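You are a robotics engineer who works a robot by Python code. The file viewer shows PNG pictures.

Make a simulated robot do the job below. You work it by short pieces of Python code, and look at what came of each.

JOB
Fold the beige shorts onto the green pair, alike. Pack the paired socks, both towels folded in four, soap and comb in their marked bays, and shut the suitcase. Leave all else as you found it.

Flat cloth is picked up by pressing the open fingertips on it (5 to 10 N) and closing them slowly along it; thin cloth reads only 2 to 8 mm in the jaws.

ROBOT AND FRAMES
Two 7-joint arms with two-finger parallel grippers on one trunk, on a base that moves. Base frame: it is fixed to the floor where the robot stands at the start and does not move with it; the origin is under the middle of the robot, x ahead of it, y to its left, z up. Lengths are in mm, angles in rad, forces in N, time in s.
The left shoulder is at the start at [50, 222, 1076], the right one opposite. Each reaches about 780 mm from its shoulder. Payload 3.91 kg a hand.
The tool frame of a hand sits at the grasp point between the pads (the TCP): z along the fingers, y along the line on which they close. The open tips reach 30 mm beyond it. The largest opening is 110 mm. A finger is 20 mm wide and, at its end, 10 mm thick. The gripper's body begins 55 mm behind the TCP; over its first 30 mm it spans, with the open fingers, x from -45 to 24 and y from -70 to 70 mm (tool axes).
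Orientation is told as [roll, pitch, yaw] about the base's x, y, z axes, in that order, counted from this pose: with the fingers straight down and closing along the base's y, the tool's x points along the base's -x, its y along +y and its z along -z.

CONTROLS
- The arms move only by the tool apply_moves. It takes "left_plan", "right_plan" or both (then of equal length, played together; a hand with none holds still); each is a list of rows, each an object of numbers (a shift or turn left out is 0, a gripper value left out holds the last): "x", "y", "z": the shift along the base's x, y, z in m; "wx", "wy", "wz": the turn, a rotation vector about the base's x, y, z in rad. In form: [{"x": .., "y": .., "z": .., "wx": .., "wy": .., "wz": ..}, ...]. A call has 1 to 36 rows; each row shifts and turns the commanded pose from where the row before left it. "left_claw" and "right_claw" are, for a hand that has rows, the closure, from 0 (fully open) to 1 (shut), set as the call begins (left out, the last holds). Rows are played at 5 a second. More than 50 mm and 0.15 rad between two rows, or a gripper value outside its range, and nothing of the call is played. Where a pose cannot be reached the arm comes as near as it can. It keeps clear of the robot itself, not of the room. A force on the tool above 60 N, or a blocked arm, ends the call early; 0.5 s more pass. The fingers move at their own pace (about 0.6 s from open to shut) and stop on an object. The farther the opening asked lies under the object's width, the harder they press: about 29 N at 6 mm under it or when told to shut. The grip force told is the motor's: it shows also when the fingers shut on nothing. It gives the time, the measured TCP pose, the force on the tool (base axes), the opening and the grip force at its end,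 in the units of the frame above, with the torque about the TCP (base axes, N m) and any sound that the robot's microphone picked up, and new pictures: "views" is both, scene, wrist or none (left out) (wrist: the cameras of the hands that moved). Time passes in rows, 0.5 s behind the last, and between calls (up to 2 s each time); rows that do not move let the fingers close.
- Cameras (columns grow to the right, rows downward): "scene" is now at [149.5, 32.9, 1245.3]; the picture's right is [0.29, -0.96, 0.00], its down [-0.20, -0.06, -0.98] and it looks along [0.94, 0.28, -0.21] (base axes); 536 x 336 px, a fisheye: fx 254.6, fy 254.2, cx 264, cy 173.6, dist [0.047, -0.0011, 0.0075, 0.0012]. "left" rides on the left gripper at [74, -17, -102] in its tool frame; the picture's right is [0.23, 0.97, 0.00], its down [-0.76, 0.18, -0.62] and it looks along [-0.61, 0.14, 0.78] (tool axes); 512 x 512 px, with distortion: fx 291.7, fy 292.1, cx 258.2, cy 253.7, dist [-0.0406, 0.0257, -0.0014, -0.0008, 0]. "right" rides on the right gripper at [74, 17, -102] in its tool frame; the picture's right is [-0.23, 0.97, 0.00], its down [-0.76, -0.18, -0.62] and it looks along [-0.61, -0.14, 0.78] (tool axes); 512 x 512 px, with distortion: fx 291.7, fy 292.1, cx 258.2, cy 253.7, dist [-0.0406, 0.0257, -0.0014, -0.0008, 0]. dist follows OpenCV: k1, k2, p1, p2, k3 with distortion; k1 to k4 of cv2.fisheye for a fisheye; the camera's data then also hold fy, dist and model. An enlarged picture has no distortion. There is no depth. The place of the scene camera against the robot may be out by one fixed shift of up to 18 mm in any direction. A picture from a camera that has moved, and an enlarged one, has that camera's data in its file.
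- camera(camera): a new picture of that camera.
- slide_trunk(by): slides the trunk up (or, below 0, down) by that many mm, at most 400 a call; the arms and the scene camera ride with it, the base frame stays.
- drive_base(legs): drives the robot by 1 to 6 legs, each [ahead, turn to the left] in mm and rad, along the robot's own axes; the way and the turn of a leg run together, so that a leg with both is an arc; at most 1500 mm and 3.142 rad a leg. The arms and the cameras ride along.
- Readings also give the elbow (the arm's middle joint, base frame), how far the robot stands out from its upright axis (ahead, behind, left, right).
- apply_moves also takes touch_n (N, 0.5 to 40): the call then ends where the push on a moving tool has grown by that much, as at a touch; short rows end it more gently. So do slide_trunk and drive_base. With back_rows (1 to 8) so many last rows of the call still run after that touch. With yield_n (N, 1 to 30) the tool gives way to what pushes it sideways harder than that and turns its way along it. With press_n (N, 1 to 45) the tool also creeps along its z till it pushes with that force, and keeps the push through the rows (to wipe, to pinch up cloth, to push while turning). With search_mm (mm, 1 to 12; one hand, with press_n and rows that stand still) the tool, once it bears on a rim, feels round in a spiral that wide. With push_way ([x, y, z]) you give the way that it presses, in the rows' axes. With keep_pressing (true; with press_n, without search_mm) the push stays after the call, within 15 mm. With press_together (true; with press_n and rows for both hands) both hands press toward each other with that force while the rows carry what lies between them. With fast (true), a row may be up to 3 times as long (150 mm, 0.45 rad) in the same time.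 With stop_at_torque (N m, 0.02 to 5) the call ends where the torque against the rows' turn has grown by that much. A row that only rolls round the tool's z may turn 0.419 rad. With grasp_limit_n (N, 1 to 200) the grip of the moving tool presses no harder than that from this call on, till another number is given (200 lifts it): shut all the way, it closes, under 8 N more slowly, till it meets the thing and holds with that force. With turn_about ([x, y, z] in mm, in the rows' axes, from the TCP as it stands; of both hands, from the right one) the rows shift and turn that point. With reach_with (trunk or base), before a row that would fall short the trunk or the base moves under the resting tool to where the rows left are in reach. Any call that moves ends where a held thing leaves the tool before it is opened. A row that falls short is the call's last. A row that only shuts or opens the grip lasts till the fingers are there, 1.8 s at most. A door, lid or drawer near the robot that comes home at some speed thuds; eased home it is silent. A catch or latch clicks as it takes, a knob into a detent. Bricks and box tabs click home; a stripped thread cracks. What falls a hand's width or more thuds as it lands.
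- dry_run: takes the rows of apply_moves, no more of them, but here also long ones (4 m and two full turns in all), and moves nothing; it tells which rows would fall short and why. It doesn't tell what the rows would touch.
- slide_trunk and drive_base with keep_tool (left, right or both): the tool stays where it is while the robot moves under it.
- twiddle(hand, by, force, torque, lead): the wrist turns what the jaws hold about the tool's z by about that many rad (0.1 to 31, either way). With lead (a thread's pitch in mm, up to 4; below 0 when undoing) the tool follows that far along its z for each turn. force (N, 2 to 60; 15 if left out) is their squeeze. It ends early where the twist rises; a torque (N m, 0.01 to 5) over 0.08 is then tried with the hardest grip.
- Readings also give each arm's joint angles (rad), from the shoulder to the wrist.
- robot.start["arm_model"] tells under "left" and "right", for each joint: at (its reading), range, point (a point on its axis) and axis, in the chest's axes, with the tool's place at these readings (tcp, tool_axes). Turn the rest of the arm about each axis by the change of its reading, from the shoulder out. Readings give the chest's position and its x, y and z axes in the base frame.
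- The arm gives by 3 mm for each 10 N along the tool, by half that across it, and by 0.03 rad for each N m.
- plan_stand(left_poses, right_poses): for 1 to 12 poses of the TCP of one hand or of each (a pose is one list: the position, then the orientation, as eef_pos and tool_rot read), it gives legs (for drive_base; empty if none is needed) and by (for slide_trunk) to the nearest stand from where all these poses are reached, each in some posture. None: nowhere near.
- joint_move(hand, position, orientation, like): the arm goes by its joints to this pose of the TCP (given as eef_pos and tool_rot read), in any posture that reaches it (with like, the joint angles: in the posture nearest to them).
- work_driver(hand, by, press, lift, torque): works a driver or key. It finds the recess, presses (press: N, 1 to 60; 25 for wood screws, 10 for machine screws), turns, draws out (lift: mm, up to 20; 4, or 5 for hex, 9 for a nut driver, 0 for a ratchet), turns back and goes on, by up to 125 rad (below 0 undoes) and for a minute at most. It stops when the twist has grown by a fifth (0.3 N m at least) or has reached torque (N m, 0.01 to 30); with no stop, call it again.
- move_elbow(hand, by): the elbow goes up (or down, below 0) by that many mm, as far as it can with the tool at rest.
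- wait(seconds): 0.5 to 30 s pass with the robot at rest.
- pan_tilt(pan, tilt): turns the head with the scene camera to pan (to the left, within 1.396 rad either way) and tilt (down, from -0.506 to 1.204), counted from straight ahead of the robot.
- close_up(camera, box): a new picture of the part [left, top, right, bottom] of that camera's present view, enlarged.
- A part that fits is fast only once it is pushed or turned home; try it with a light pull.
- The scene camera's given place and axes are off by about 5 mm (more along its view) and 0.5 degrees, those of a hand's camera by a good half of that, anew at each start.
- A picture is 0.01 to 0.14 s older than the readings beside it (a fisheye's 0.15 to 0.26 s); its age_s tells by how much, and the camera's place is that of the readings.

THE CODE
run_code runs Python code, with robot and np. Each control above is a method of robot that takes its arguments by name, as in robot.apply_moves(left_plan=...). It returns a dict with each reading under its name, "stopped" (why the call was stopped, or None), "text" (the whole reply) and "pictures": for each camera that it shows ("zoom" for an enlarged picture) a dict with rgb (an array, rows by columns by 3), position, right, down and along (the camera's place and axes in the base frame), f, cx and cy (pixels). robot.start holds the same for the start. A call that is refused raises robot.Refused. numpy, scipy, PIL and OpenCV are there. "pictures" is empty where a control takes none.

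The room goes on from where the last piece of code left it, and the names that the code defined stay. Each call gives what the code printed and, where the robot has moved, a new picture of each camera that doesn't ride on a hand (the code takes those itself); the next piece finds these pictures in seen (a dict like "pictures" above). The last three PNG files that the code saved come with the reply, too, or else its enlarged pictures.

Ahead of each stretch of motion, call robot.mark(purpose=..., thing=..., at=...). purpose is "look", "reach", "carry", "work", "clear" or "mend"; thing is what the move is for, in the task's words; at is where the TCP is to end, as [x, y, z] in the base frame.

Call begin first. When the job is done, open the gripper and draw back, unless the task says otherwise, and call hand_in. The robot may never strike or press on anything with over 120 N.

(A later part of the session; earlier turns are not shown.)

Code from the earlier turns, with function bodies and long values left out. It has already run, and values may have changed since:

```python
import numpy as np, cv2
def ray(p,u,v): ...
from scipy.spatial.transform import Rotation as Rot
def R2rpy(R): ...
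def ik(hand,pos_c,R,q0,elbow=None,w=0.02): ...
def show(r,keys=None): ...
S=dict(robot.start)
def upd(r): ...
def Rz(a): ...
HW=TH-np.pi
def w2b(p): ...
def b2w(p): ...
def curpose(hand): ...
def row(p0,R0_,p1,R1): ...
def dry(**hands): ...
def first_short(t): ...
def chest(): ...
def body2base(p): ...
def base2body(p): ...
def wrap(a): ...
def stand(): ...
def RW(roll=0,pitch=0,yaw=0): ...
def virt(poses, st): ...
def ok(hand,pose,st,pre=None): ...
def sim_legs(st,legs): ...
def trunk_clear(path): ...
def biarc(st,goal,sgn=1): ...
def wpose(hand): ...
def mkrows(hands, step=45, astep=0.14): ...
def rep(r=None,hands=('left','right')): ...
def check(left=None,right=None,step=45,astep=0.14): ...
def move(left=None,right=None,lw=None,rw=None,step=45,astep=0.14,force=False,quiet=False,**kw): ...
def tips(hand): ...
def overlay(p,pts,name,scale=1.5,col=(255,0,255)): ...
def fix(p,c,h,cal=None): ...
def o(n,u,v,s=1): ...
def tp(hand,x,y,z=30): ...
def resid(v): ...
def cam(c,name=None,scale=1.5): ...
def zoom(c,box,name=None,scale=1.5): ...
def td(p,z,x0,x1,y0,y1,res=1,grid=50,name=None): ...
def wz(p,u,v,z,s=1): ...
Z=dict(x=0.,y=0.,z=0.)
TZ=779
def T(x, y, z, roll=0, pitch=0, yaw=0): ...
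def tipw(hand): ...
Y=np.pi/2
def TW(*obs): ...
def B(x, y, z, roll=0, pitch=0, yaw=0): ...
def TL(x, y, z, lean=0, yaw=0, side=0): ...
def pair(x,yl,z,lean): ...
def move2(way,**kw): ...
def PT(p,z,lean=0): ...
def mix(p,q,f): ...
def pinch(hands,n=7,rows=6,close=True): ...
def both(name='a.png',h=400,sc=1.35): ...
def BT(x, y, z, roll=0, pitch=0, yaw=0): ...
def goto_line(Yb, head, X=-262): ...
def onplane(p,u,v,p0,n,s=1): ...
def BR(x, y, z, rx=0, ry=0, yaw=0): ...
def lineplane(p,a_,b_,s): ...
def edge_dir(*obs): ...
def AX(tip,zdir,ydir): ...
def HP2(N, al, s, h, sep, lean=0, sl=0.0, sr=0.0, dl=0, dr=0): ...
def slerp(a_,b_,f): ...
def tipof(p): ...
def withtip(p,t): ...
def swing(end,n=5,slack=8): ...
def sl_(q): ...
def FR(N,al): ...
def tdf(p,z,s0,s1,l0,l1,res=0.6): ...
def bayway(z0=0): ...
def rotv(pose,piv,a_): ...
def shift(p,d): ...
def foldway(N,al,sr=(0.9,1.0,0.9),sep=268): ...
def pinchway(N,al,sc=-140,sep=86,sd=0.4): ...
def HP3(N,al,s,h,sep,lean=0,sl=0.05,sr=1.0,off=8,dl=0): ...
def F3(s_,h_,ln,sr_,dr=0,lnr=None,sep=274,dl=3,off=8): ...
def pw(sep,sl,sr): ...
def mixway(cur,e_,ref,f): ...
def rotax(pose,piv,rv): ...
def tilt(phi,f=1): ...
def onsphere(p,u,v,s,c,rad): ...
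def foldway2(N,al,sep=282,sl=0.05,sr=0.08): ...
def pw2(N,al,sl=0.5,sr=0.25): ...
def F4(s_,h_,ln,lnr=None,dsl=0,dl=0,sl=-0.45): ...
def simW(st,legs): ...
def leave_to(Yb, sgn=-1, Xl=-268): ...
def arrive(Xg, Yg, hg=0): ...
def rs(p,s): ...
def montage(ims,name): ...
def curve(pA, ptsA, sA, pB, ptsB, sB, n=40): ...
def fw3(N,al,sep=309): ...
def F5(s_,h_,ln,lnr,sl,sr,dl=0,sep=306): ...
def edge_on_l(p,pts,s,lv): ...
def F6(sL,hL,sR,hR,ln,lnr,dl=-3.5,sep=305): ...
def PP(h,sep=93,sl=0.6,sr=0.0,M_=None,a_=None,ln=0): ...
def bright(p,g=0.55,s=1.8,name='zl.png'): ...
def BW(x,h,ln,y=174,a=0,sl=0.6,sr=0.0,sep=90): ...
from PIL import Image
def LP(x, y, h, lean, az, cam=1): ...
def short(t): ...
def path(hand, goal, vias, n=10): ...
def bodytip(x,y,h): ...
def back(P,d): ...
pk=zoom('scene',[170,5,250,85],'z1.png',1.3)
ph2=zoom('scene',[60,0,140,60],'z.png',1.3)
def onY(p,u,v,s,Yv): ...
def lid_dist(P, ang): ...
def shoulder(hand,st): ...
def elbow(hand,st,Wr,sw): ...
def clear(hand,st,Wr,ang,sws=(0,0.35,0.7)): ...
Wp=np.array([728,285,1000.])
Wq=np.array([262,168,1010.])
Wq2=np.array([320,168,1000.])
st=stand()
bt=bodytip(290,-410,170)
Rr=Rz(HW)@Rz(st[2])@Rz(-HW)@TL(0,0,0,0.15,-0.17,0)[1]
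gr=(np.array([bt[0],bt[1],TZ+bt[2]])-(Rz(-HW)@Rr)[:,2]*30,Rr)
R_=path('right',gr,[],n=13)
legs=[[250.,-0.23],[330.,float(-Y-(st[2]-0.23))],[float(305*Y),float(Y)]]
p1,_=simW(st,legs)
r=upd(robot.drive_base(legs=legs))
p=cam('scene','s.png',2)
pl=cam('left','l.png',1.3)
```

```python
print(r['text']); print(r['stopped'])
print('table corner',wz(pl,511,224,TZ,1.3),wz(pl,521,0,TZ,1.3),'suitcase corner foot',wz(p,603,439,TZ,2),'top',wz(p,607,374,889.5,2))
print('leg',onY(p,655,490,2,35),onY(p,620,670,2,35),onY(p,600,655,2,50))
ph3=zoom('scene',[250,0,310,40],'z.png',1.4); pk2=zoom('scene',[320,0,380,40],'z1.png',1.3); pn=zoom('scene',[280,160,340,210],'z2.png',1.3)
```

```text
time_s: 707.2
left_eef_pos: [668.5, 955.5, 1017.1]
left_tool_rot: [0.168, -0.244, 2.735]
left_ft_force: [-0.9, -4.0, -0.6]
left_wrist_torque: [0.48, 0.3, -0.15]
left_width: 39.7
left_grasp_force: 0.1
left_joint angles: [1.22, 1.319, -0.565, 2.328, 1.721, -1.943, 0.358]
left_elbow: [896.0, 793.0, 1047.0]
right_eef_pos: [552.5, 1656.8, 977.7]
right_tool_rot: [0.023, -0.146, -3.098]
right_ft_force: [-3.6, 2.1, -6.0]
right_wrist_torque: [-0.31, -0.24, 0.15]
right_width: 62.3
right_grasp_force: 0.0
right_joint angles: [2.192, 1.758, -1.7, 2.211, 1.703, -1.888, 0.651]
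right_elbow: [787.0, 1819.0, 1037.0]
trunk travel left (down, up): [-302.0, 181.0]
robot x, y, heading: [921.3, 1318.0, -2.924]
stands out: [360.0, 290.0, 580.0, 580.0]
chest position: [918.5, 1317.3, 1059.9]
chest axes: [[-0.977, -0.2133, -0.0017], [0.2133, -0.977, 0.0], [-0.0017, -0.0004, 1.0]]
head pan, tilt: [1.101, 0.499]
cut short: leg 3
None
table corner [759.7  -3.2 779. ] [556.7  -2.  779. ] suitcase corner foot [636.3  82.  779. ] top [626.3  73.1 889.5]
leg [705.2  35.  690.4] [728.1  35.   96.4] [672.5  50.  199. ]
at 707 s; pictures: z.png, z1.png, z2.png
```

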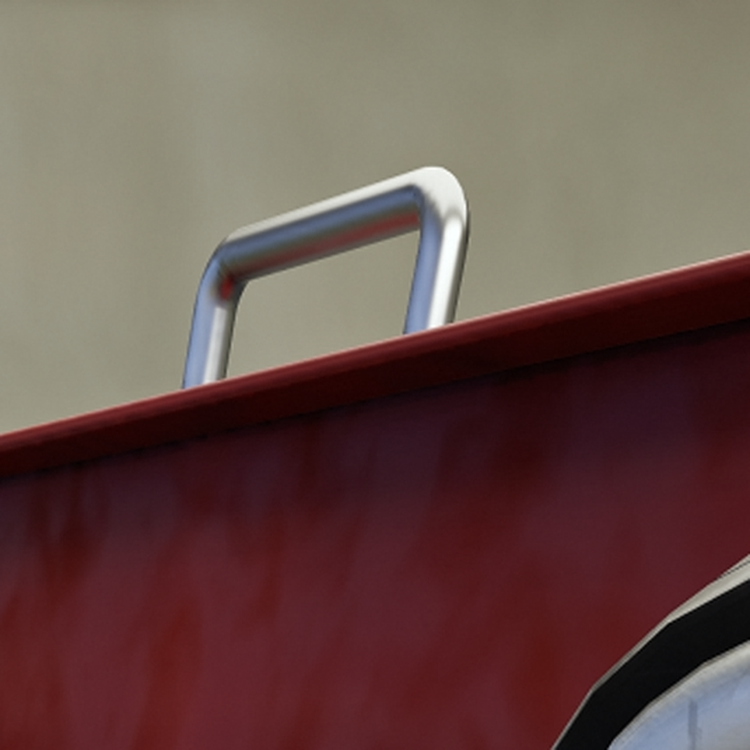

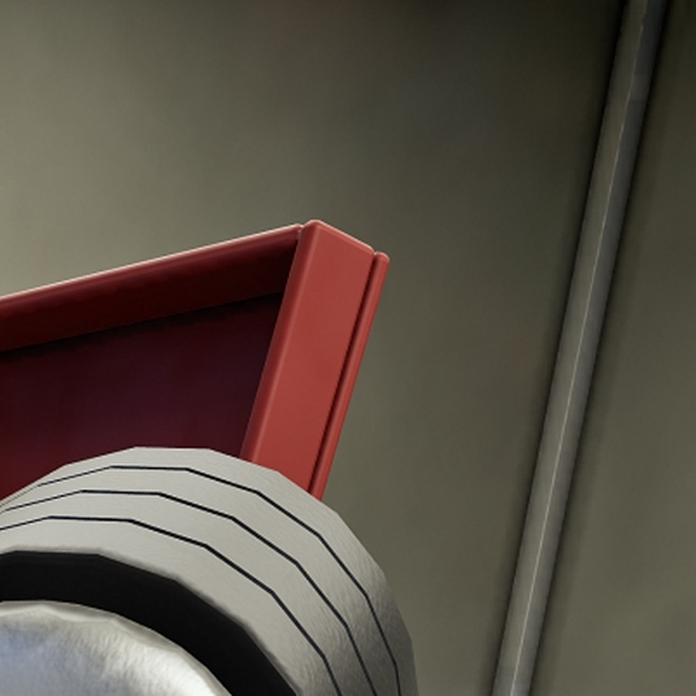

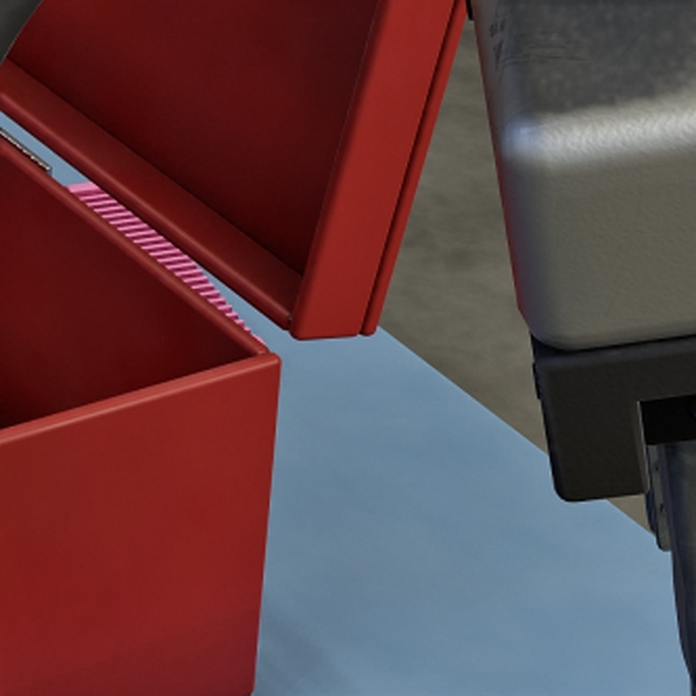

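```python
print('corner',TW((pk,324,186,1.3),(pk2,318,221,1.3)))
print('handle near',TW((ph2,511,342,1.3),(ph3,441,190,1.4)),'far',TW((ph2,238,321,1.3),(ph3,222,260,1.4)))
for nm,pp,uv,s_ in [('box top corner',pn,(279,356),1.3),('lid low inner',pn,(298,338),1.3),('lid low outer',pn,(377,334),1.3),('lid up inner',pn,(398,0),1.3),('lid up outer',pn,(467,2),1.3),('top inner',pk2,(318,221),1.3),('top outer',pk2,(389,257),1.3)]:
    print(nm,onY(pp,*uv,s_,70))
print('comb',[wz(pn,*uv,TZ+5,1.3).tolist() for uv in [(96,184),(180,255),(262,340)]])
```

```text
corner (array([ 715.3,   69.3, 1302.3]), [1.4, 1.4])
handle near (array([ 732.9,  352. , 1334.3]), [1.2, 1.2]) far (array([ 735.2,  472. , 1334.8]), [0.7, 0.7])
box top corner [626.5  70.  893.1]
lid low inner [631.5  70.  896.7]
lid low outer [654.7  70.  891.5]
lid up inner [650.7  70.  978.8]
lid up outer [670.4  70.  974.5]
top inner [ 716.1   70.  1301.1]
top outer [ 737.8   70.  1296.4]
comb [[746.0, 344.0, 784.0], [744.4, 286.4, 784.0], [737.4, 227.2, 784.0]]
at 707 s; pictures: none, as the robot has not moved
```

```python
st=stand(); t_=float(Y-st[2]); legs=[[174.*t_,t_]]; print(simW(st,legs))
r=upd(robot.drive_base(legs=legs)); rep(r)
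upd(robot.pan_tilt(pan=0.0,tilt=0.55))
p=cam('scene','s.png',2); pr=cam('right','r.png',1.7)
```

```text
(array([ 386.77 , -280.469,    1.571]), 597)
  > cut short: leg 1
left W [  76.9   36.3 1017.6] rpy [ 0.17 -0.25  0.97] F [-2.8  1.2 -1.9] w 39.7 g 0.0 elb [-126. -155. 1047.] q [ 1.22  1.32 -0.56  2.33  1.72 -1.94  0.36]
right W [787.2  15.  978. ] rpy [ 0.02 -0.15  1.42] F [ 1.8  2.8 -5.9] w 62.3 g 0.2 elb [ 902. -246. 1037.] q [ 2.19  1.76 -1.7   2.22  1.7  -1.89  0.65]
stand [ 383.849 -278.748    1.592 1059.9  ]
at 713 s; pictures: scene, s.png, r.png
```

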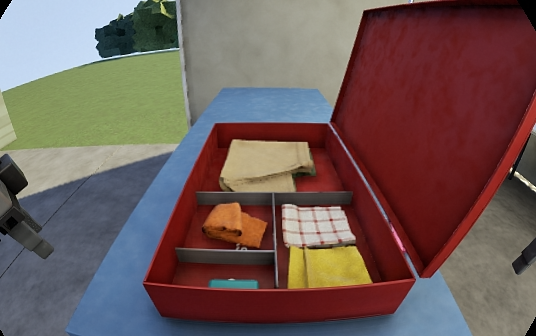

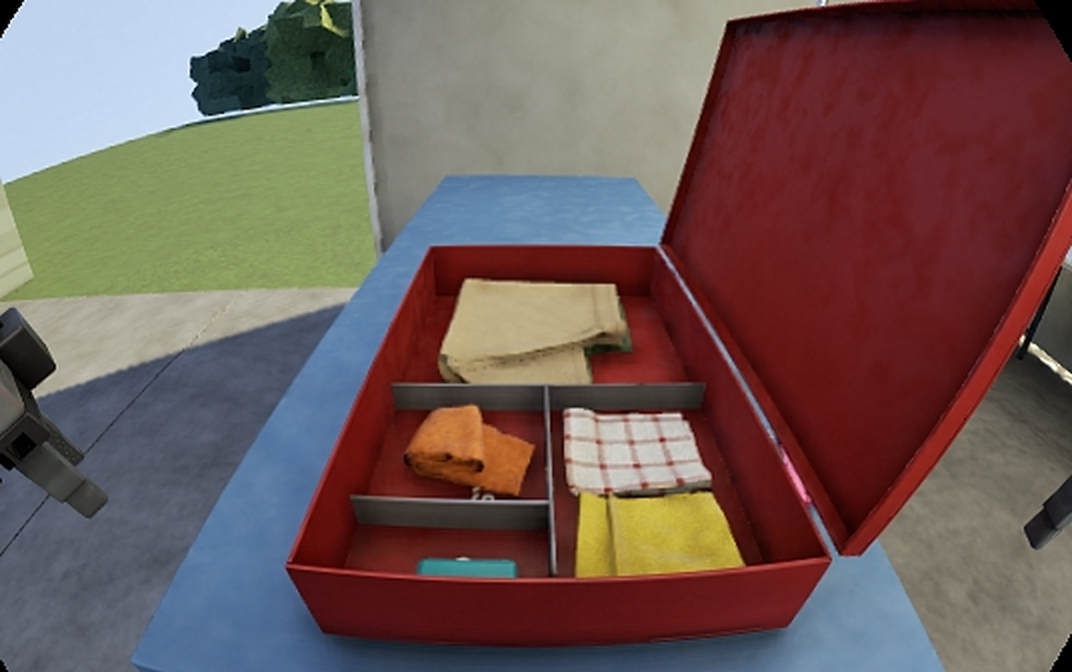

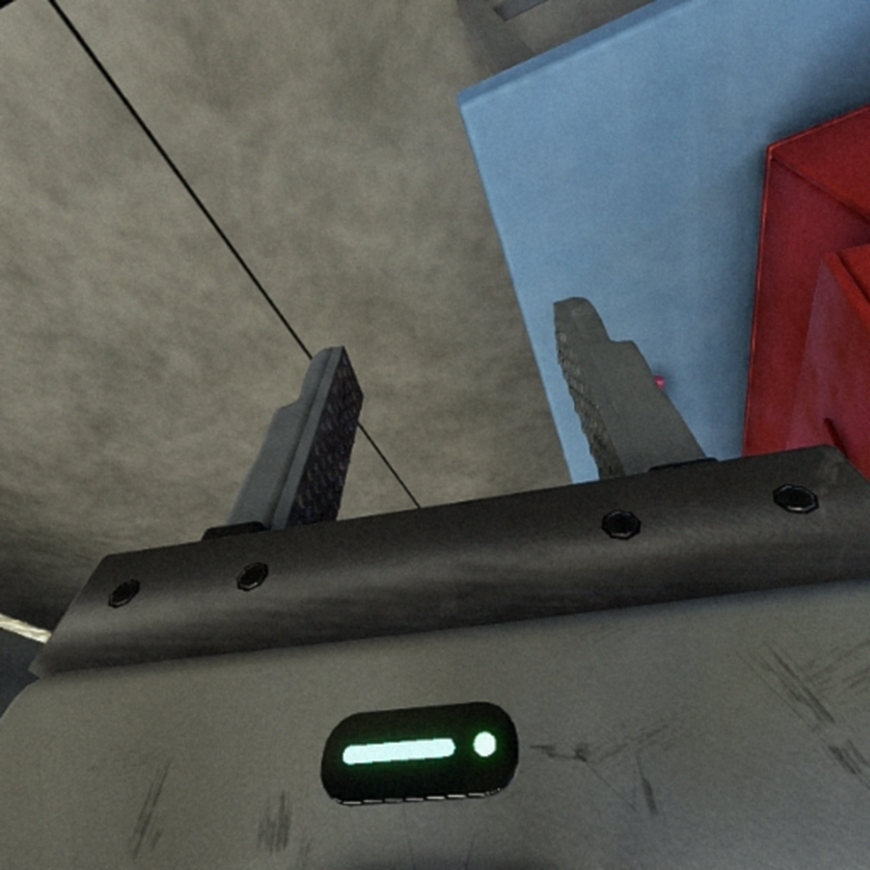

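```python
print('foot',wz(pr,769,148,TZ+3,1.7),wz(pr,745,450,TZ+3,1.7),'table corner',wz(pr,461,104,TZ,1.7),wz(pr,570,482,TZ,1.7),'comb',wz(pr,661,383,TZ+4,1.7))
print('lid low outer',onY(pr,826,256,1.7,74),onY(pr,870,325,1.7,74))
print('scene: corners',wz(p,288,567,889.5,2),wz(p,831,560,889.5,2),wz(p,430,246,889.5,2),wz(p,659,247,889.5,2))
print('lid low',onY(p,842,555,2,72),onY(p,861,555,2,72))
z_=zoom('scene',[185,185,285,265],'z.png',1.6); z2_=zoom('scene',[205,125,335,205],'z2.png',1.6)
```

```text
foot [614.5  84.5 782. ] [610.3 361.  782. ] table corner [763.9   2.8 779. ] [771.7 341.3 779. ] comb [680.9 238.6 783. ]
lid low outer [649.2  74.  896.2] [657.9  74.  937.2]
scene: corners [198.3  75.9 889.5] [612.1  79.5 889.5] [188.  756.2 889.5] [611.5 759.7 889.5]
lid low [611.4  72.  905.8] [631.1  72.  901.9]
at 713 s; pictures: z.png, z2.png
```

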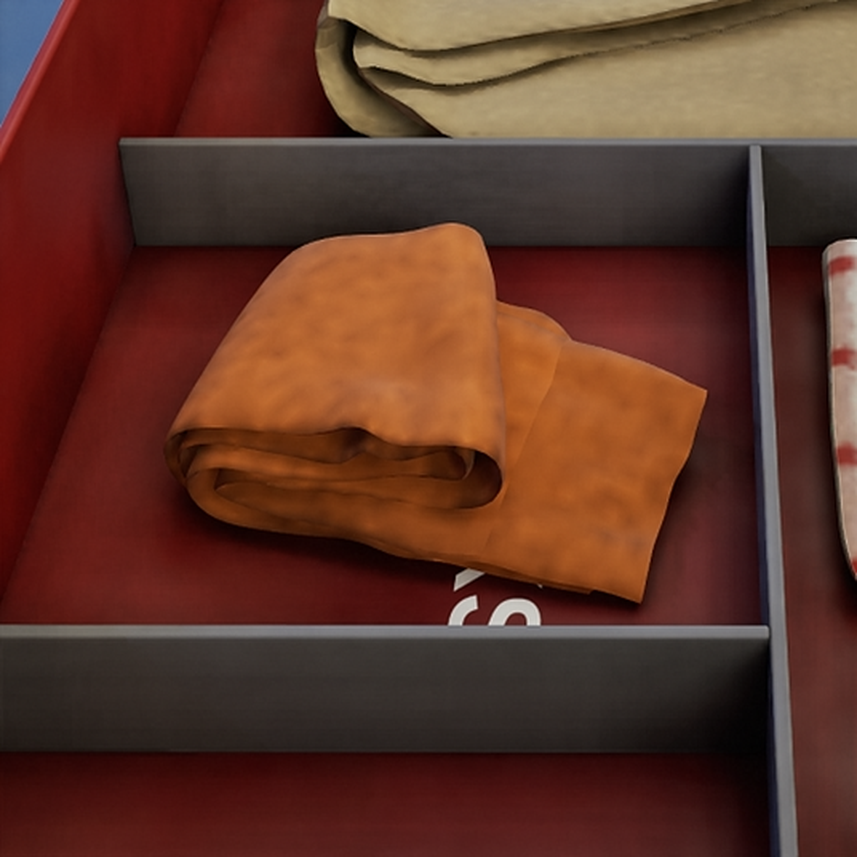

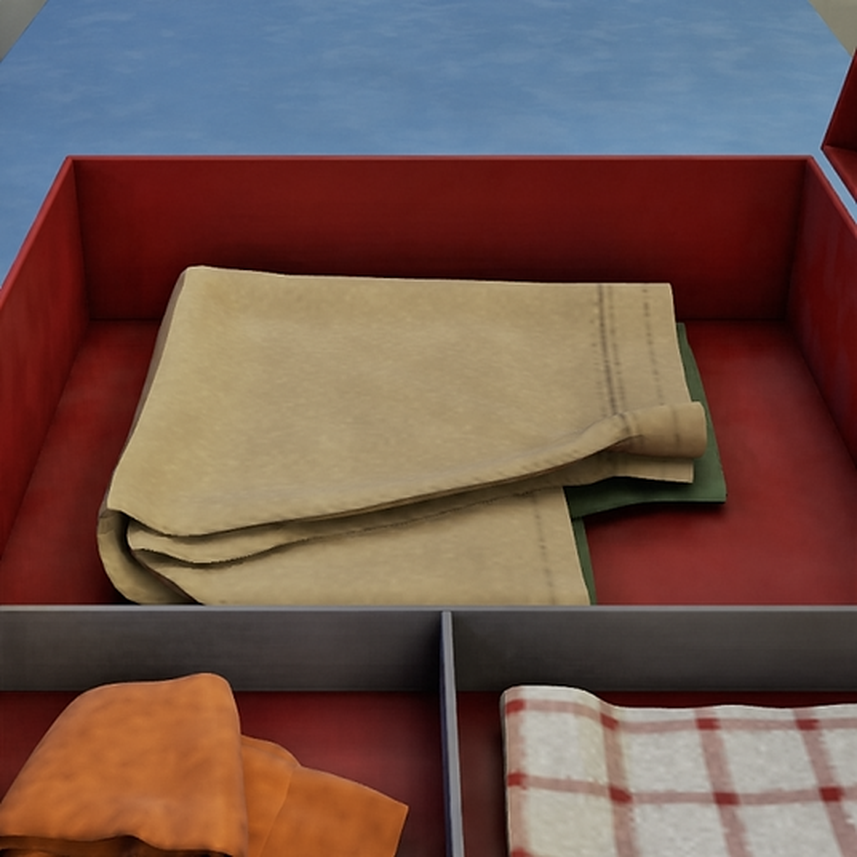

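```python
def CP(x,y,h,az,side=0.0,lean=0.0):
    P=LP(x,y,h,lean,az,-1); tip=np.array([x,y,TZ+h],float)
    u=np.array([np.cos(az),np.sin(az),0]); Rw=Rot.from_rotvec(u*side).as_matrix()@Rz(-HW)@P[1]
    return (tip-Rw[:,2]*30,Rz(HW)@Rw)
P1=CP(762,270,70,1.40,0.05,0.08); print(Rz(-HW)@P1[1][:,2])
print(short(dry(right=virt([P1,CP(730,306,2,1.40,0.04)],stand()))))
R_=path('right',P1,[(785,150,130)],n=8)
robot.mark(purpose='reach',thing='comb',at=w2b(CP(730,306,2,1.40,0.04)[0]).tolist())
assert (Rz(-HW)@P1[1][:,2])[0]<0.02
r=move(right=R_,rw=86,step=40)
pr=cam('right','r.png',1.7)
Image.fromarray(td(pr,TZ+4,600,800,200,400,res=0.3,grid=20)).save('m.png')
```

```text
[-0.03551156  0.08721956 -0.99555596]
OK
  > right joints allow a turn about the tool's z of: [2.618, -3.316]
right W [763.2 267.  879.2] rpy [ 0.05 -0.08  1.39] F [ 1.   1.7 -5.6] w 86.2 g 0.0 elb [ 829.  -30. 1093.] q [ 1.78  0.93 -1.89  1.22  1.75 -1.38  0.45]
stand [ 384.025 -278.885    1.592 1060.2  ]
at 715 s; pictures: scene, r.png, m.png
```

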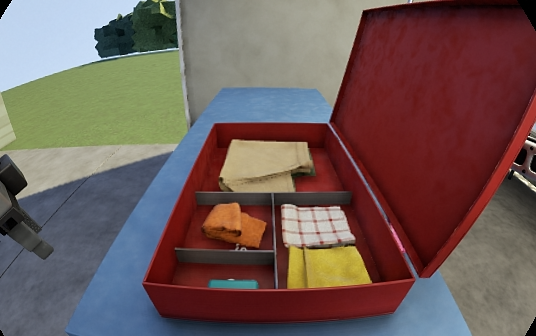

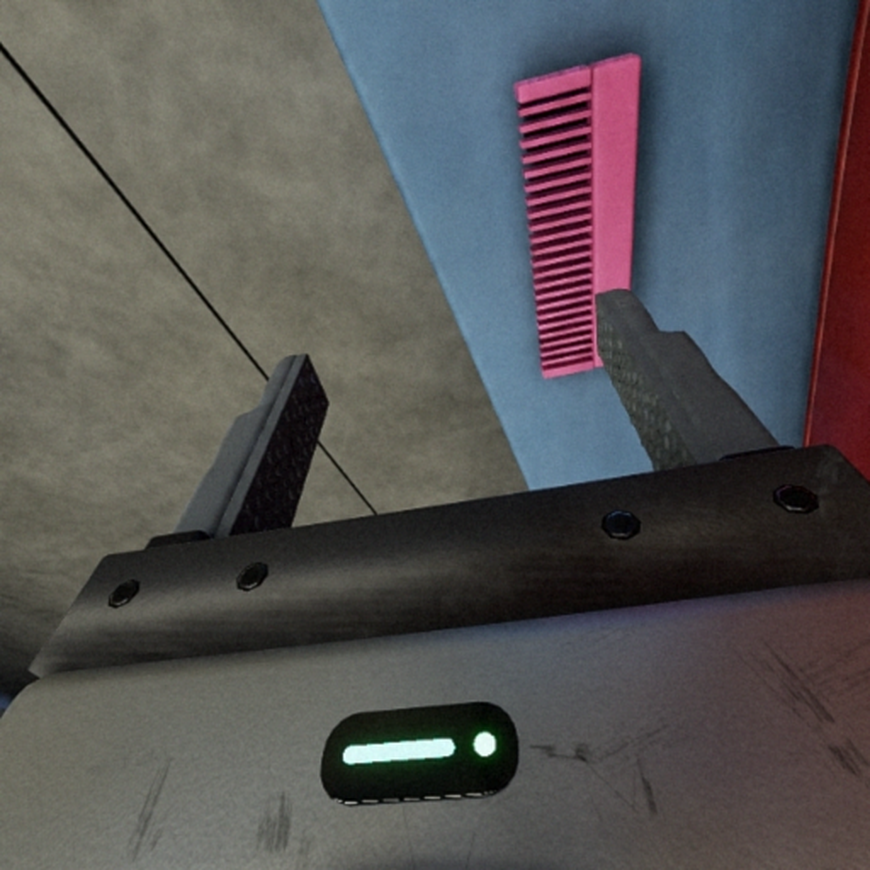

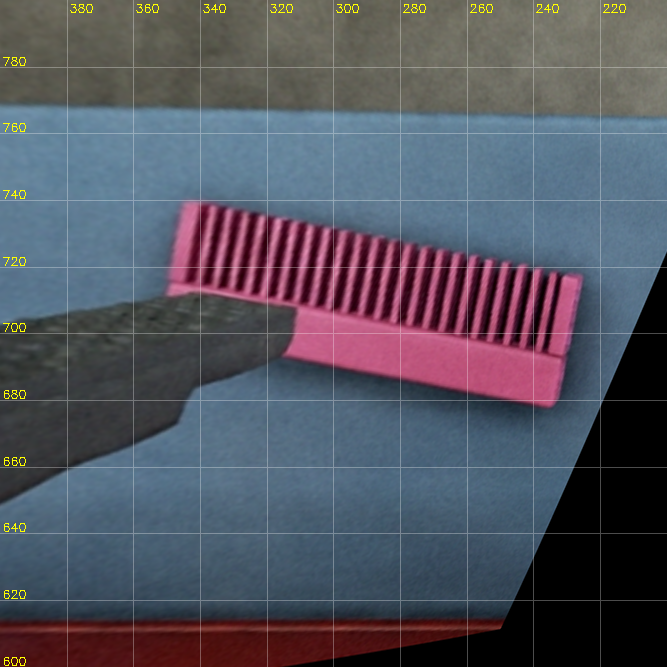

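```python
zc_=zoom('right',[290,15,390,115],'z.png',1.6)
print(b2w(zc_['position']))
```

```text
[741.00296491 189.94640078 974.28748717]
at 715 s; pictures: z.png
```

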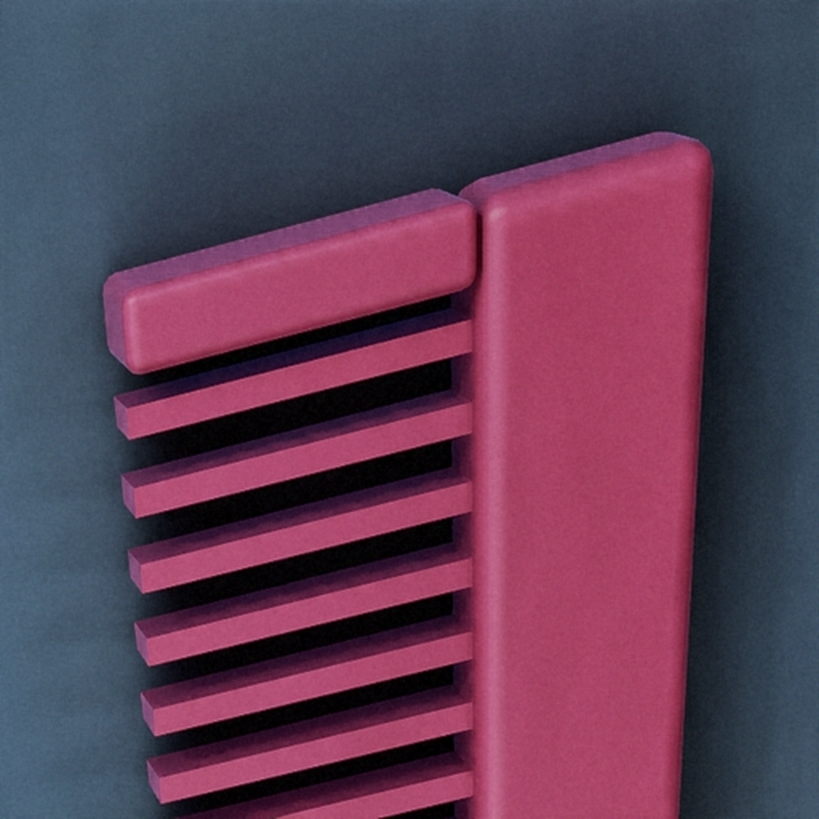

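```python
AZC=1.387; SD=0.05
GC=CP(724,299,3.0,AZC,SD)
robot.mark(purpose='reach',thing='comb',at=w2b(GC[0]).tolist())
r=move(right=[CP(738,292,36,AZC,SD,0.03),CP(726,299,14,AZC,SD)],rw=77,step=[24,13])
pr=cam('right','r.png',1.5)
Image.fromarray(td(pr,TZ+7,640,790,220,380,res=0.3,grid=20)).save('m.png')
print(tipw('right'))
```

```text
> right joints allow a turn about the tool's z of: [2.618, -3.316]
right W [726.7 299.3 822.6] rpy [ 0.05 -0.01  1.39] F [ 1.4  2.4 -5.2] w 77.2 g 0.0 elb [ 782.   16. 1064.] q [ 1.61  0.72 -1.86  0.96  1.79 -1.35  0.41]
stand [ 383.889 -278.552    1.592 1060.2  ]
[725.3 299.8  13.6]
at 717 s; pictures: scene, r.png, m.png
```

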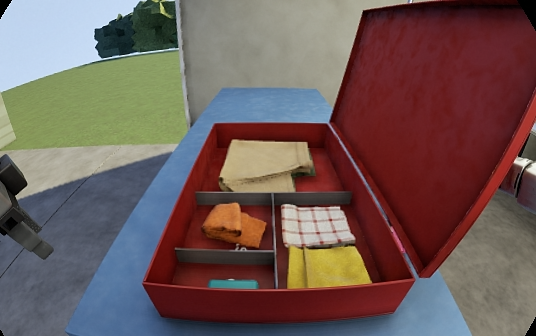

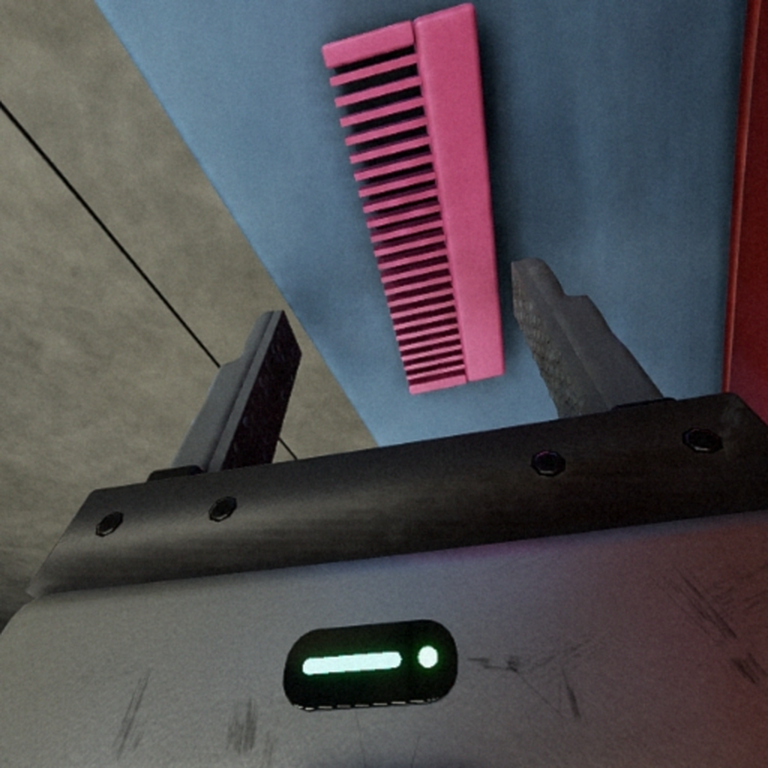

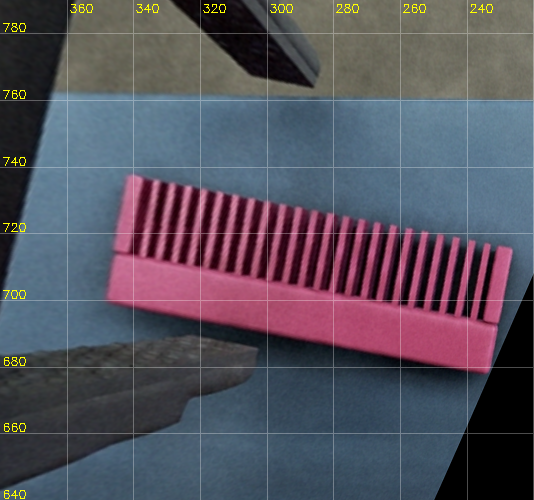

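```python
SD=0.04
r=move(right=[CP(721.5,297,10,AZC,SD),CP(721.5,297,-2,AZC,SD)],rw=68,step=[3,3],touch_n=5)
print(tipw('right'))
pr=cam('right','r.png',1.5)
```

```text
STOPPED: stopped in row 6 (right hand): the force on the tool changed by as much as was asked; the commanded pose now lies on the row's line, as far along as the tool got
  > right joints allow a turn about the tool's z of: [2.618, -3.316]
  > stopped in row 6 (right hand): the force on the tool changed by as much as was asked; the commanded pose now lies on the row's line, as far along as the tool got
right W [722.5 296.6 811.6] rpy [0.04 0.01 1.39] F [1.5 0.5 0.4] w 68.2 g 0.1 elb [ 779.   19. 1063.] q [ 1.61  0.7  -1.9   0.96  1.81 -1.33  0.42]
stand [ 383.947 -278.768    1.592 1060.5  ]
[721.4 296.6   2.6]
at 719 s; pictures: scene, r.png
```

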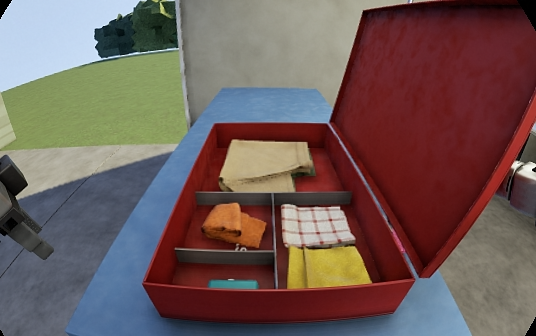

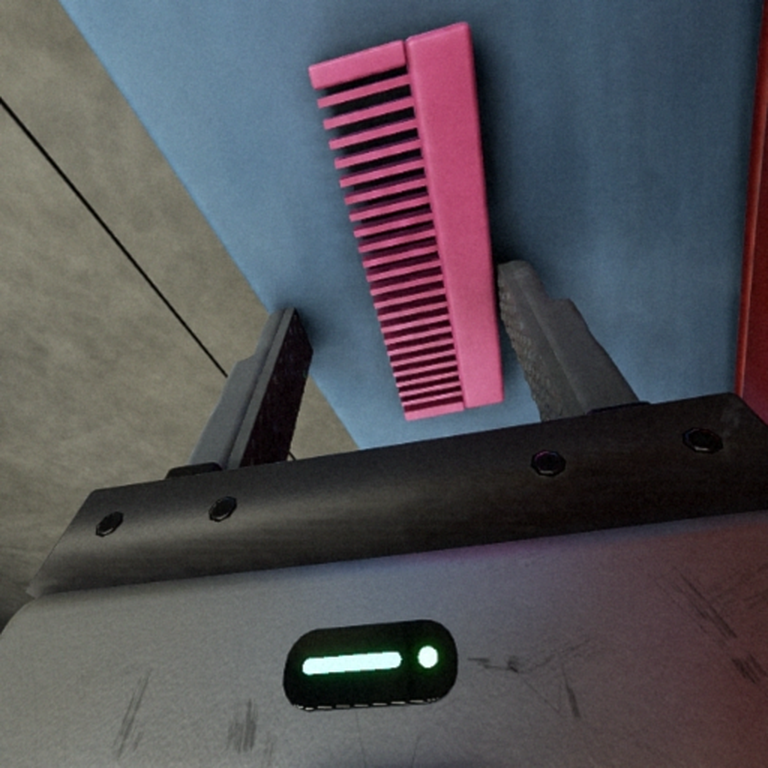

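```python
r=upd(robot.apply_moves(right_plan=[Z]*5,right_claw=1-28/110,grasp_limit_n=15)); rep(r,('right',))
print(tipw('right'))
pr=cam('right','r.png',1.5)
```

```text
> right joints allow a turn about the tool's z of: [2.618, -3.316]
right W [723.5 296.5 811.5] rpy [0.04 0.01 1.39] F [ 1.7  0.2 -0.1] w 39.4 g 13.6 elb [ 780.   18. 1062.] q [ 1.6   0.71 -1.89  0.96  1.81 -1.33  0.42]
stand [ 383.967 -278.67     1.592 1060.5  ]
[722.2 296.5   2.5]
at 721 s; pictures: scene, r.png
```

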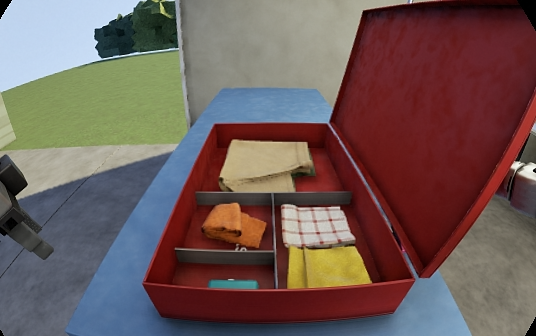

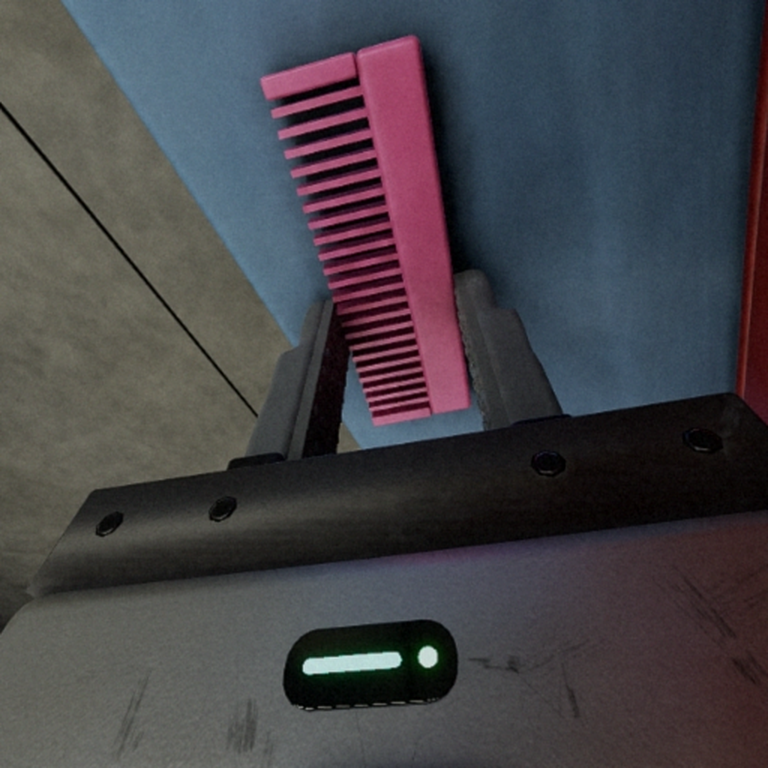

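```python
def lid_dist(P,ang):
    e=np.array([np.sin(ang),0,np.cos(ang)]); n=np.array([np.cos(ang),0,-np.sin(ang)]); d=P-np.array([615,0,894.])
    r_=d@e; m_=d@n; y_=P[:,1]
    return np.sqrt(np.maximum(0,np.maximum(-r_,r_-416))**2+np.maximum(0,np.maximum(-m_,m_-26))**2+np.maximum(0,np.maximum(76-y_,y_-758))**2)
way=[(750,150,30),(750,20,40),(680,-20,60),(600,-20,100),(520,-10,130),(440,10,150),(360,60,150),(300,120,150),(258,165,140),(258,165,12)]
for st in [(384,-279,1.592,1060),(384,-279,1.592,1240),(384,-379,1.592,1060),(384,-279,1.1,1060),(384,-279,1.3,1240)]:
    print(st)
    for w_ in way:
        Wr=np.array([w_[0],w_[1],TZ+w_[2]+220.]); print('  ',w_,int(np.linalg.norm(Wr-shoulder('right',st))),clear('right',st,Wr,0.206,(-0.7,-0.35,0,0.35,0.7,1.0)))
```

```text
(384, -279, 1.592, 1060)
   (750, 150, 30) 402 [36, 36, 36, 36, 36, 31]
   (750, 20, 40) 284 [52, 52, 52, 52, 52, 52]
   (680, -20, 60) 217 None
   (600, -20, 100) 208 None
   (520, -10, 130) 240 [16, 22, 34, 51, 74, 101]
   (440, 10, 150) 300 [-32, -33, -20, 4, 45, 94]
   (360, 60, 150) 385 [-10, -38, -42, -16, 31, 87]
   (300, 120, 150) 468 [41, 21, 18, 33, 68, 110]
   (258, 165, 140) 527 [86, 72, 71, 83, 107, 136]
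   (258, 165, 12) 523 [64, 53, 57, 73, 100, 129]
(384, -279, 1.592, 1240)
   (750, 150, 30) 453 [36, 36, 36, 36, 36, 27]
   (750, 20, 40) 348 [52, 52, 52, 52, 52, 52]
   (680, -20, 60) 283 [54, 54, 54, 54, 54, 54]
   (600, -20, 100) 248 [69, 69, 65, 59, 39, 10]
   (520, -10, 130) 255 [79, 57, 34, 8, -8, 35]
   (440, 10, 150) 300 [43, 6, -22, -39, 16, 91]
   (360, 60, 150) 386 [13, -23, -25, 9, 62, 120]
   (300, 120, 150) 468 [43, 27, 36, 64, 102, 142]
   (258, 165, 140) 531 [97, 88, 93, 110, 135, 160]
   (258, 165, 12) 569 [129, 123, 127, 137, 152, 167]
(384, -379, 1.592, 1060)
   (750, 150, 30) 496 [36, 36, 36, 36, 36, 26]
   (750, 20, 40) 374 [52, 52, 52, 52, 52, 52]
   (680, -20, 60) 313 [54, 54, 54, 54, 54, 54]
   (600, -20, 100) 306 [69, 69, 69, 69, 69, 69]
   (520, -10, 130) 332 [72, 71, 76, 86, 103, 117]
   (440, 10, 150) 383 [58, 53, 59, 78, 108, 143]
   (360, 60, 150) 464 [64, 49, 52, 72, 107, 149]
   (300, 120, 150) 546 [118, 105, 105, 118, 142, 169]
   (258, 165, 140) 604 None
   (258, 165, 12) 601 None
(384, -279, 1.1, 1060)
   (750, 150, 30) 507 [36, 36, 36, 36, 36, 25]
   (750, 20, 40) 384 [52, 52, 52, 52, 52, 52]
   (680, -20, 60) 324 [54, 54, 54, 54, 54, 54]
   (600, -20, 100) 317 [69, 69, 69, 69, 69, 69]
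   (520, -10, 130) 342 [76, 75, 80, 90, 105, 118]
   (440, 10, 150) 392 [66, 60, 67, 84, 114, 147]
   (360, 60, 150) 473 [74, 60, 63, 82, 116, 155]
   (300, 120, 150) 554 [132, 121, 121, 132, 153, 178]
   (258, 165, 140) 613 None
   (258, 165, 12) 610 None
(384, -279, 1.3, 1240)
   (750, 150, 30) 507 [36, 36, 36, 36, 34, 20]
   (750, 20, 40) 394 [52, 52, 52, 52, 52, 52]
   (680, -20, 60) 332 [54, 54, 54, 54, 54, 54]
   (600, -20, 100) 304 [69, 69, 68, 66, 63, 59]
   (520, -10, 130) 314 [93, 77, 64, 54, 48, 67]
   (440, 10, 150) 357 [79, 52, 34, 25, 46, 103]
   (360, 60, 150) 440 [67, 36, 24, 38, 79, 130]
   (300, 120, 150) 522 [99, 81, 81, 97, 128, 163]
   (258, 165, 140) 584 None
   (258, 165, 12) 620 None
at 721 s; pictures: none, as the robot has not moved
```

```python
robot.mark(purpose='carry',thing='comb',at=w2b([258,165,TZ+42]).tolist())
r=move(right=[CP(726,295,10,AZC,SD),CP(738,285,32,AZC,SD)],step=[6,14])
pr=cam('right','r.png',1.3)
assert not r['stopped'] and S['right_width']>37
r=upd(robot.drive_base(legs=[[-120.,0.]])); rep(r,('right',))
t=tipw('right'); print(t)
GE=CP(262,42,160,np.pi+0.01,SD)
R_=path('right',GE,[(748,50,45),(700,-25,75),(600,-38,120),(480,-20,158),(360,15,165)],n=20)
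print(check(None,R_,48,0.145))
st=stand()
for P_ in R_[1::2]:
    Wr=P_[0]-(Rz(-HW)@P_[1])[:,2]*190; print(np.round(Wr),clear('right',st,Wr,0.206,(-0.7,-0.35,0,0.35,0.7)))
```

```text
> right joints allow a turn about the tool's z of: [2.618, -3.316]
right W [739.5 284.6 840.5] rpy [ 0.04 -0.    1.39] F [-0.7 -0.3 -0.4] w 39.4 g 13.9 elb [ 798.    2. 1077.] q [ 1.67  0.79 -1.88  1.05  1.78 -1.38  0.44]
stand [ 383.967 -278.67     1.592 1060.5  ]
right W [740.6 167.2 840.6] rpy [ 0.04 -0.    1.39] F [-1.1 -0.4 -1.1] w 39.4 g 13.7 elb [ 800. -114. 1076.] q [ 1.67  0.79 -1.88  1.05  1.78 -1.38  0.44]
stand [ 386.442 -396.697    1.594 1060.5  ]
[739.6 167.5  31.6]
every row is in reach
[ 759.   99. 1036.] [43, 43, 43, 43, 43]
[ 751.   35. 1048.] [44, 44, 44, 44, 44]
[ 714.  -18. 1070.] [58, 58, 58, 58, 58]
[ 657.  -36. 1098.] [69, 69, 69, 69, 69]
[ 591.  -32. 1125.] [83, 83, 85, 86, 86]
[ 527.  -22. 1147.] [83, 84, 90, 101, 115]
[ 462.   -7. 1160.] [73, 71, 79, 96, 124]
[ 395.   13. 1164.] [72, 62, 69, 90, 125]
[ 329.   33. 1163.] [94, 77, 79, 99, 135]
[ 262.   51. 1159.] [148, 132, 131, 145, 173]
at 724 s; pictures: scene, r.png
```

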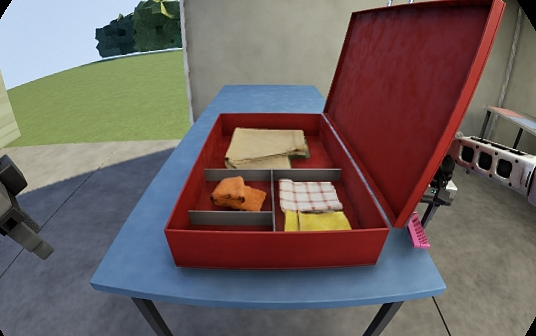

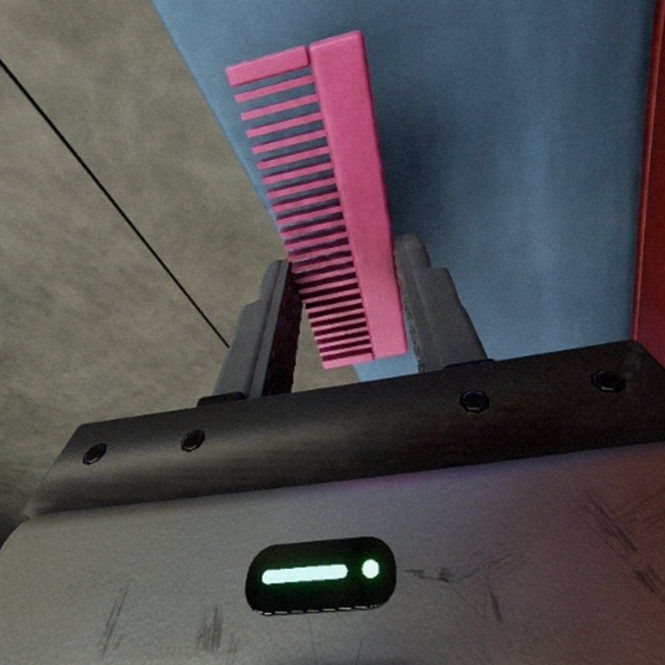

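```python
r=move(right=R_,step=48,astep=0.145)
assert not r['stopped'] and S['right_width']>37
E=b2w(S['right_elbow'])+[0,118,0]; print('elbow clearance after the step',lid_dist(E[None],0.206)-60)
assert lid_dist(E[None],0.206)[0]-60>30
r=upd(robot.drive_base(legs=[[116.,0.]])); rep(r,('right',))
print(tipw('right'))
pr=cam('right','r.png',1.7); p=cam('scene','s.png',2)
```

```text
> right joints allow a turn about the tool's z of: [3.491, -2.618]
right W [262.1  42.4 968.8] rpy [ 0.04 -0.   -3.13] F [-1.1 -2.8  2.7] w 39.4 g 13.6 elb [ 526.  -66. 1139.] q [ 1.85 -0.19 -1.63  1.01  1.9  -1.63 -0.35]
stand [ 386.774 -397.071    1.593 1060.3  ]
elbow clearance after the step [79.24171103]
right W [258.9 160.2 968.2] rpy [ 0.04 -0.   -3.13] F [-2.4 -0.7  3.9] w 39.4 g 13.3 elb [ 523.   52. 1138.] q [ 1.85 -0.19 -1.63  1.01  1.9  -1.63 -0.35]
stand [ 383.77  -279.14     1.594 1060.3  ]
[258.8 158.9 159.2]
at 730 s; pictures: scene, r.png, s.png
```

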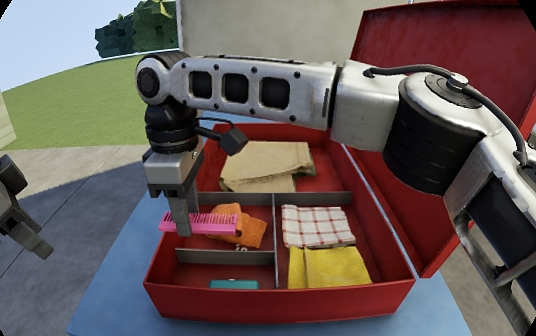

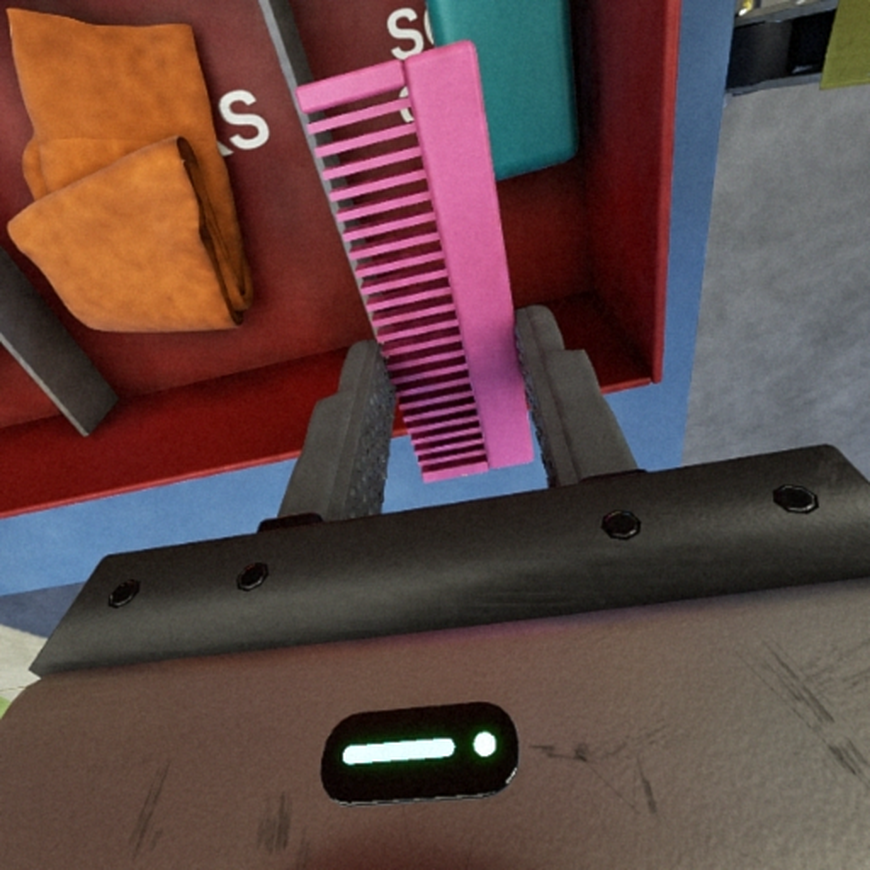

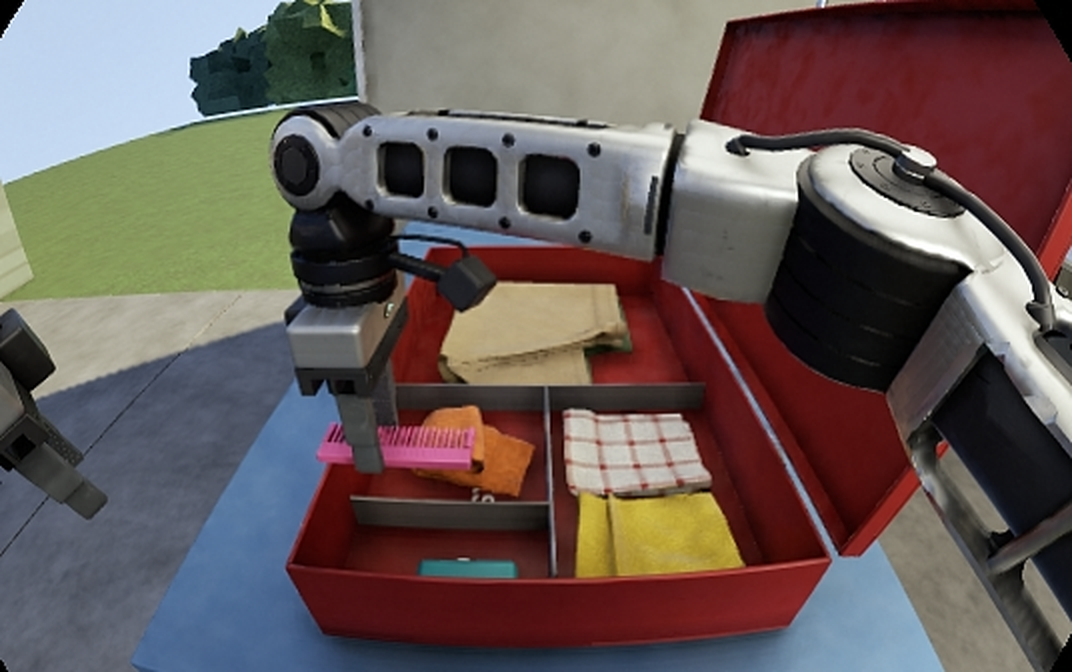

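```python
print('front wall top inner',[wz(pr,*uv,889.5,1.7).tolist() for uv in [(649,379),(400,430),(0,512)]])
print('right wall top inner',[wz(pr,*uv,889.5,1.7).tolist() for uv in [(651,378),(667,0)]])
print('floor corner',[wz(pr,*uv,788,1.7).tolist() for uv in [(592,292),(119,401),(340,349)]])
print('divider top (bay side edge)',[wz(pr,*uv,831,1.7).tolist() for uv in [(268,0),(258,0),(297,95),(372,330),(378,318)]],'foot',wz(pr,288,0,788,1.7),wz(pr,311,80,788,1.7))
print('soap bottom',[wz(pr,*uv,790,1.7).tolist() for uv in [(424,0),(434,44)]],'top',[wz(pr,*uv,820,1.7).tolist() for uv in [(497,180),(575,158),(570,0),(440,0)]])
t=tipw('right'); zc=TZ+t[2]+4
print('comb',[wz(pr,*uv,zc,1.7).tolist() for uv in [(297,90),(475,40),(533,462),(423,481)]],t)
print('scene divider',wz(p,351,496,831,2),wz(p,548,502,831,2),wz(p,358,525,788,2),wz(p,548,531,788,2),'soap',wz(p,419,560,822,2),wz(p,516,561,822,2))
```

```text
front wall top inner [[198.3, 82.8, 889.5], [198.2, 195.2, 889.5], [197.6, 408.3, 889.5]]
right wall top inner [[198.6, 82.0, 889.5], [326.0, 82.2, 889.5]]
floor corner [[195.0, 79.6, 788.0], [193.6, 396.4, 788.0], [194.6, 238.4, 788.0]]
divider top (bay side edge) [[356.4, 202.1, 831.0], [357.1, 205.6, 831.0], [327.5, 203.2, 831.0], [222.2, 205.3, 831.0], [227.9, 200.3, 831.0]] foot [359.  202.7 788. ] [330.6 203.8 788. ]
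soap bottom [[346.1, 146.0, 790.0], [330.8, 145.2, 790.0]] top [[276.0, 129.1, 820.0], [277.0, 93.0, 820.0], [332.2, 91.8, 820.0], [343.3, 140.7, 820.0]]
comb [[330.3, 179.3, 942.2], [330.2, 141.1, 942.2], [212.5, 142.2, 942.2], [213.5, 181.1, 942.2]] [258.8 158.9 159.2]
scene divider [199. 204. 831.] [394.1 205.6 831. ] [197.2 201.7 788. ] [395.2 204.  788. ] soap [278.9 139.5 822. ] [365.3 142.5 822. ]
at 730 s; pictures: none, as the robot has not moved
```

```python
pT,RT=curpose('right')
def ontool(p,u,v,s,x=10):
    o_,d_=ray(p,(u+.5)/s-.5,(v+.5)/s-.5); o_=(o_-pT)@RT; d_=d_@RT; return np.round(o_+d_*(x-o_[0])/d_[0],1)
print([ontool(pr,*uv,1.7).tolist() for uv in [(350,346),(338,394),(316,404),(301,440),(290,480),(279,520),(375,343)]])
print([ontool(pr,*uv,1.7).tolist() for uv in [(548,310),(564,349),(585,352),(603,400),(636,470),(520,308)]])
print('rail',[ontool(pr,*uv,1.7,24).tolist() for uv in [(108,556),(832,446),(30,672)]])
```

```text
[[10.0, -30.2, 27.9], [10.0, -29.5, 2.8], [10.0, -34.9, 0.2], [10.0, -35.6, -13.7], [10.0, -34.9, -26.9], [10.0, -34.3, -37.9], [10.0, -22.4, 26.4]]
[[10.0, 26.8, 24.5], [10.0, 27.0, 3.0], [10.0, 31.2, -0.1], [10.0, 30.6, -19.1], [10.0, 30.9, -39.7], [10.0, 19.8, 29.2]]
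rail [[24.0, -52.0, -53.9], [24.0, 49.9, -54.7], [24.0, -52.5, -71.7]]
at 730 s; pictures: none, as the robot has not moved
```

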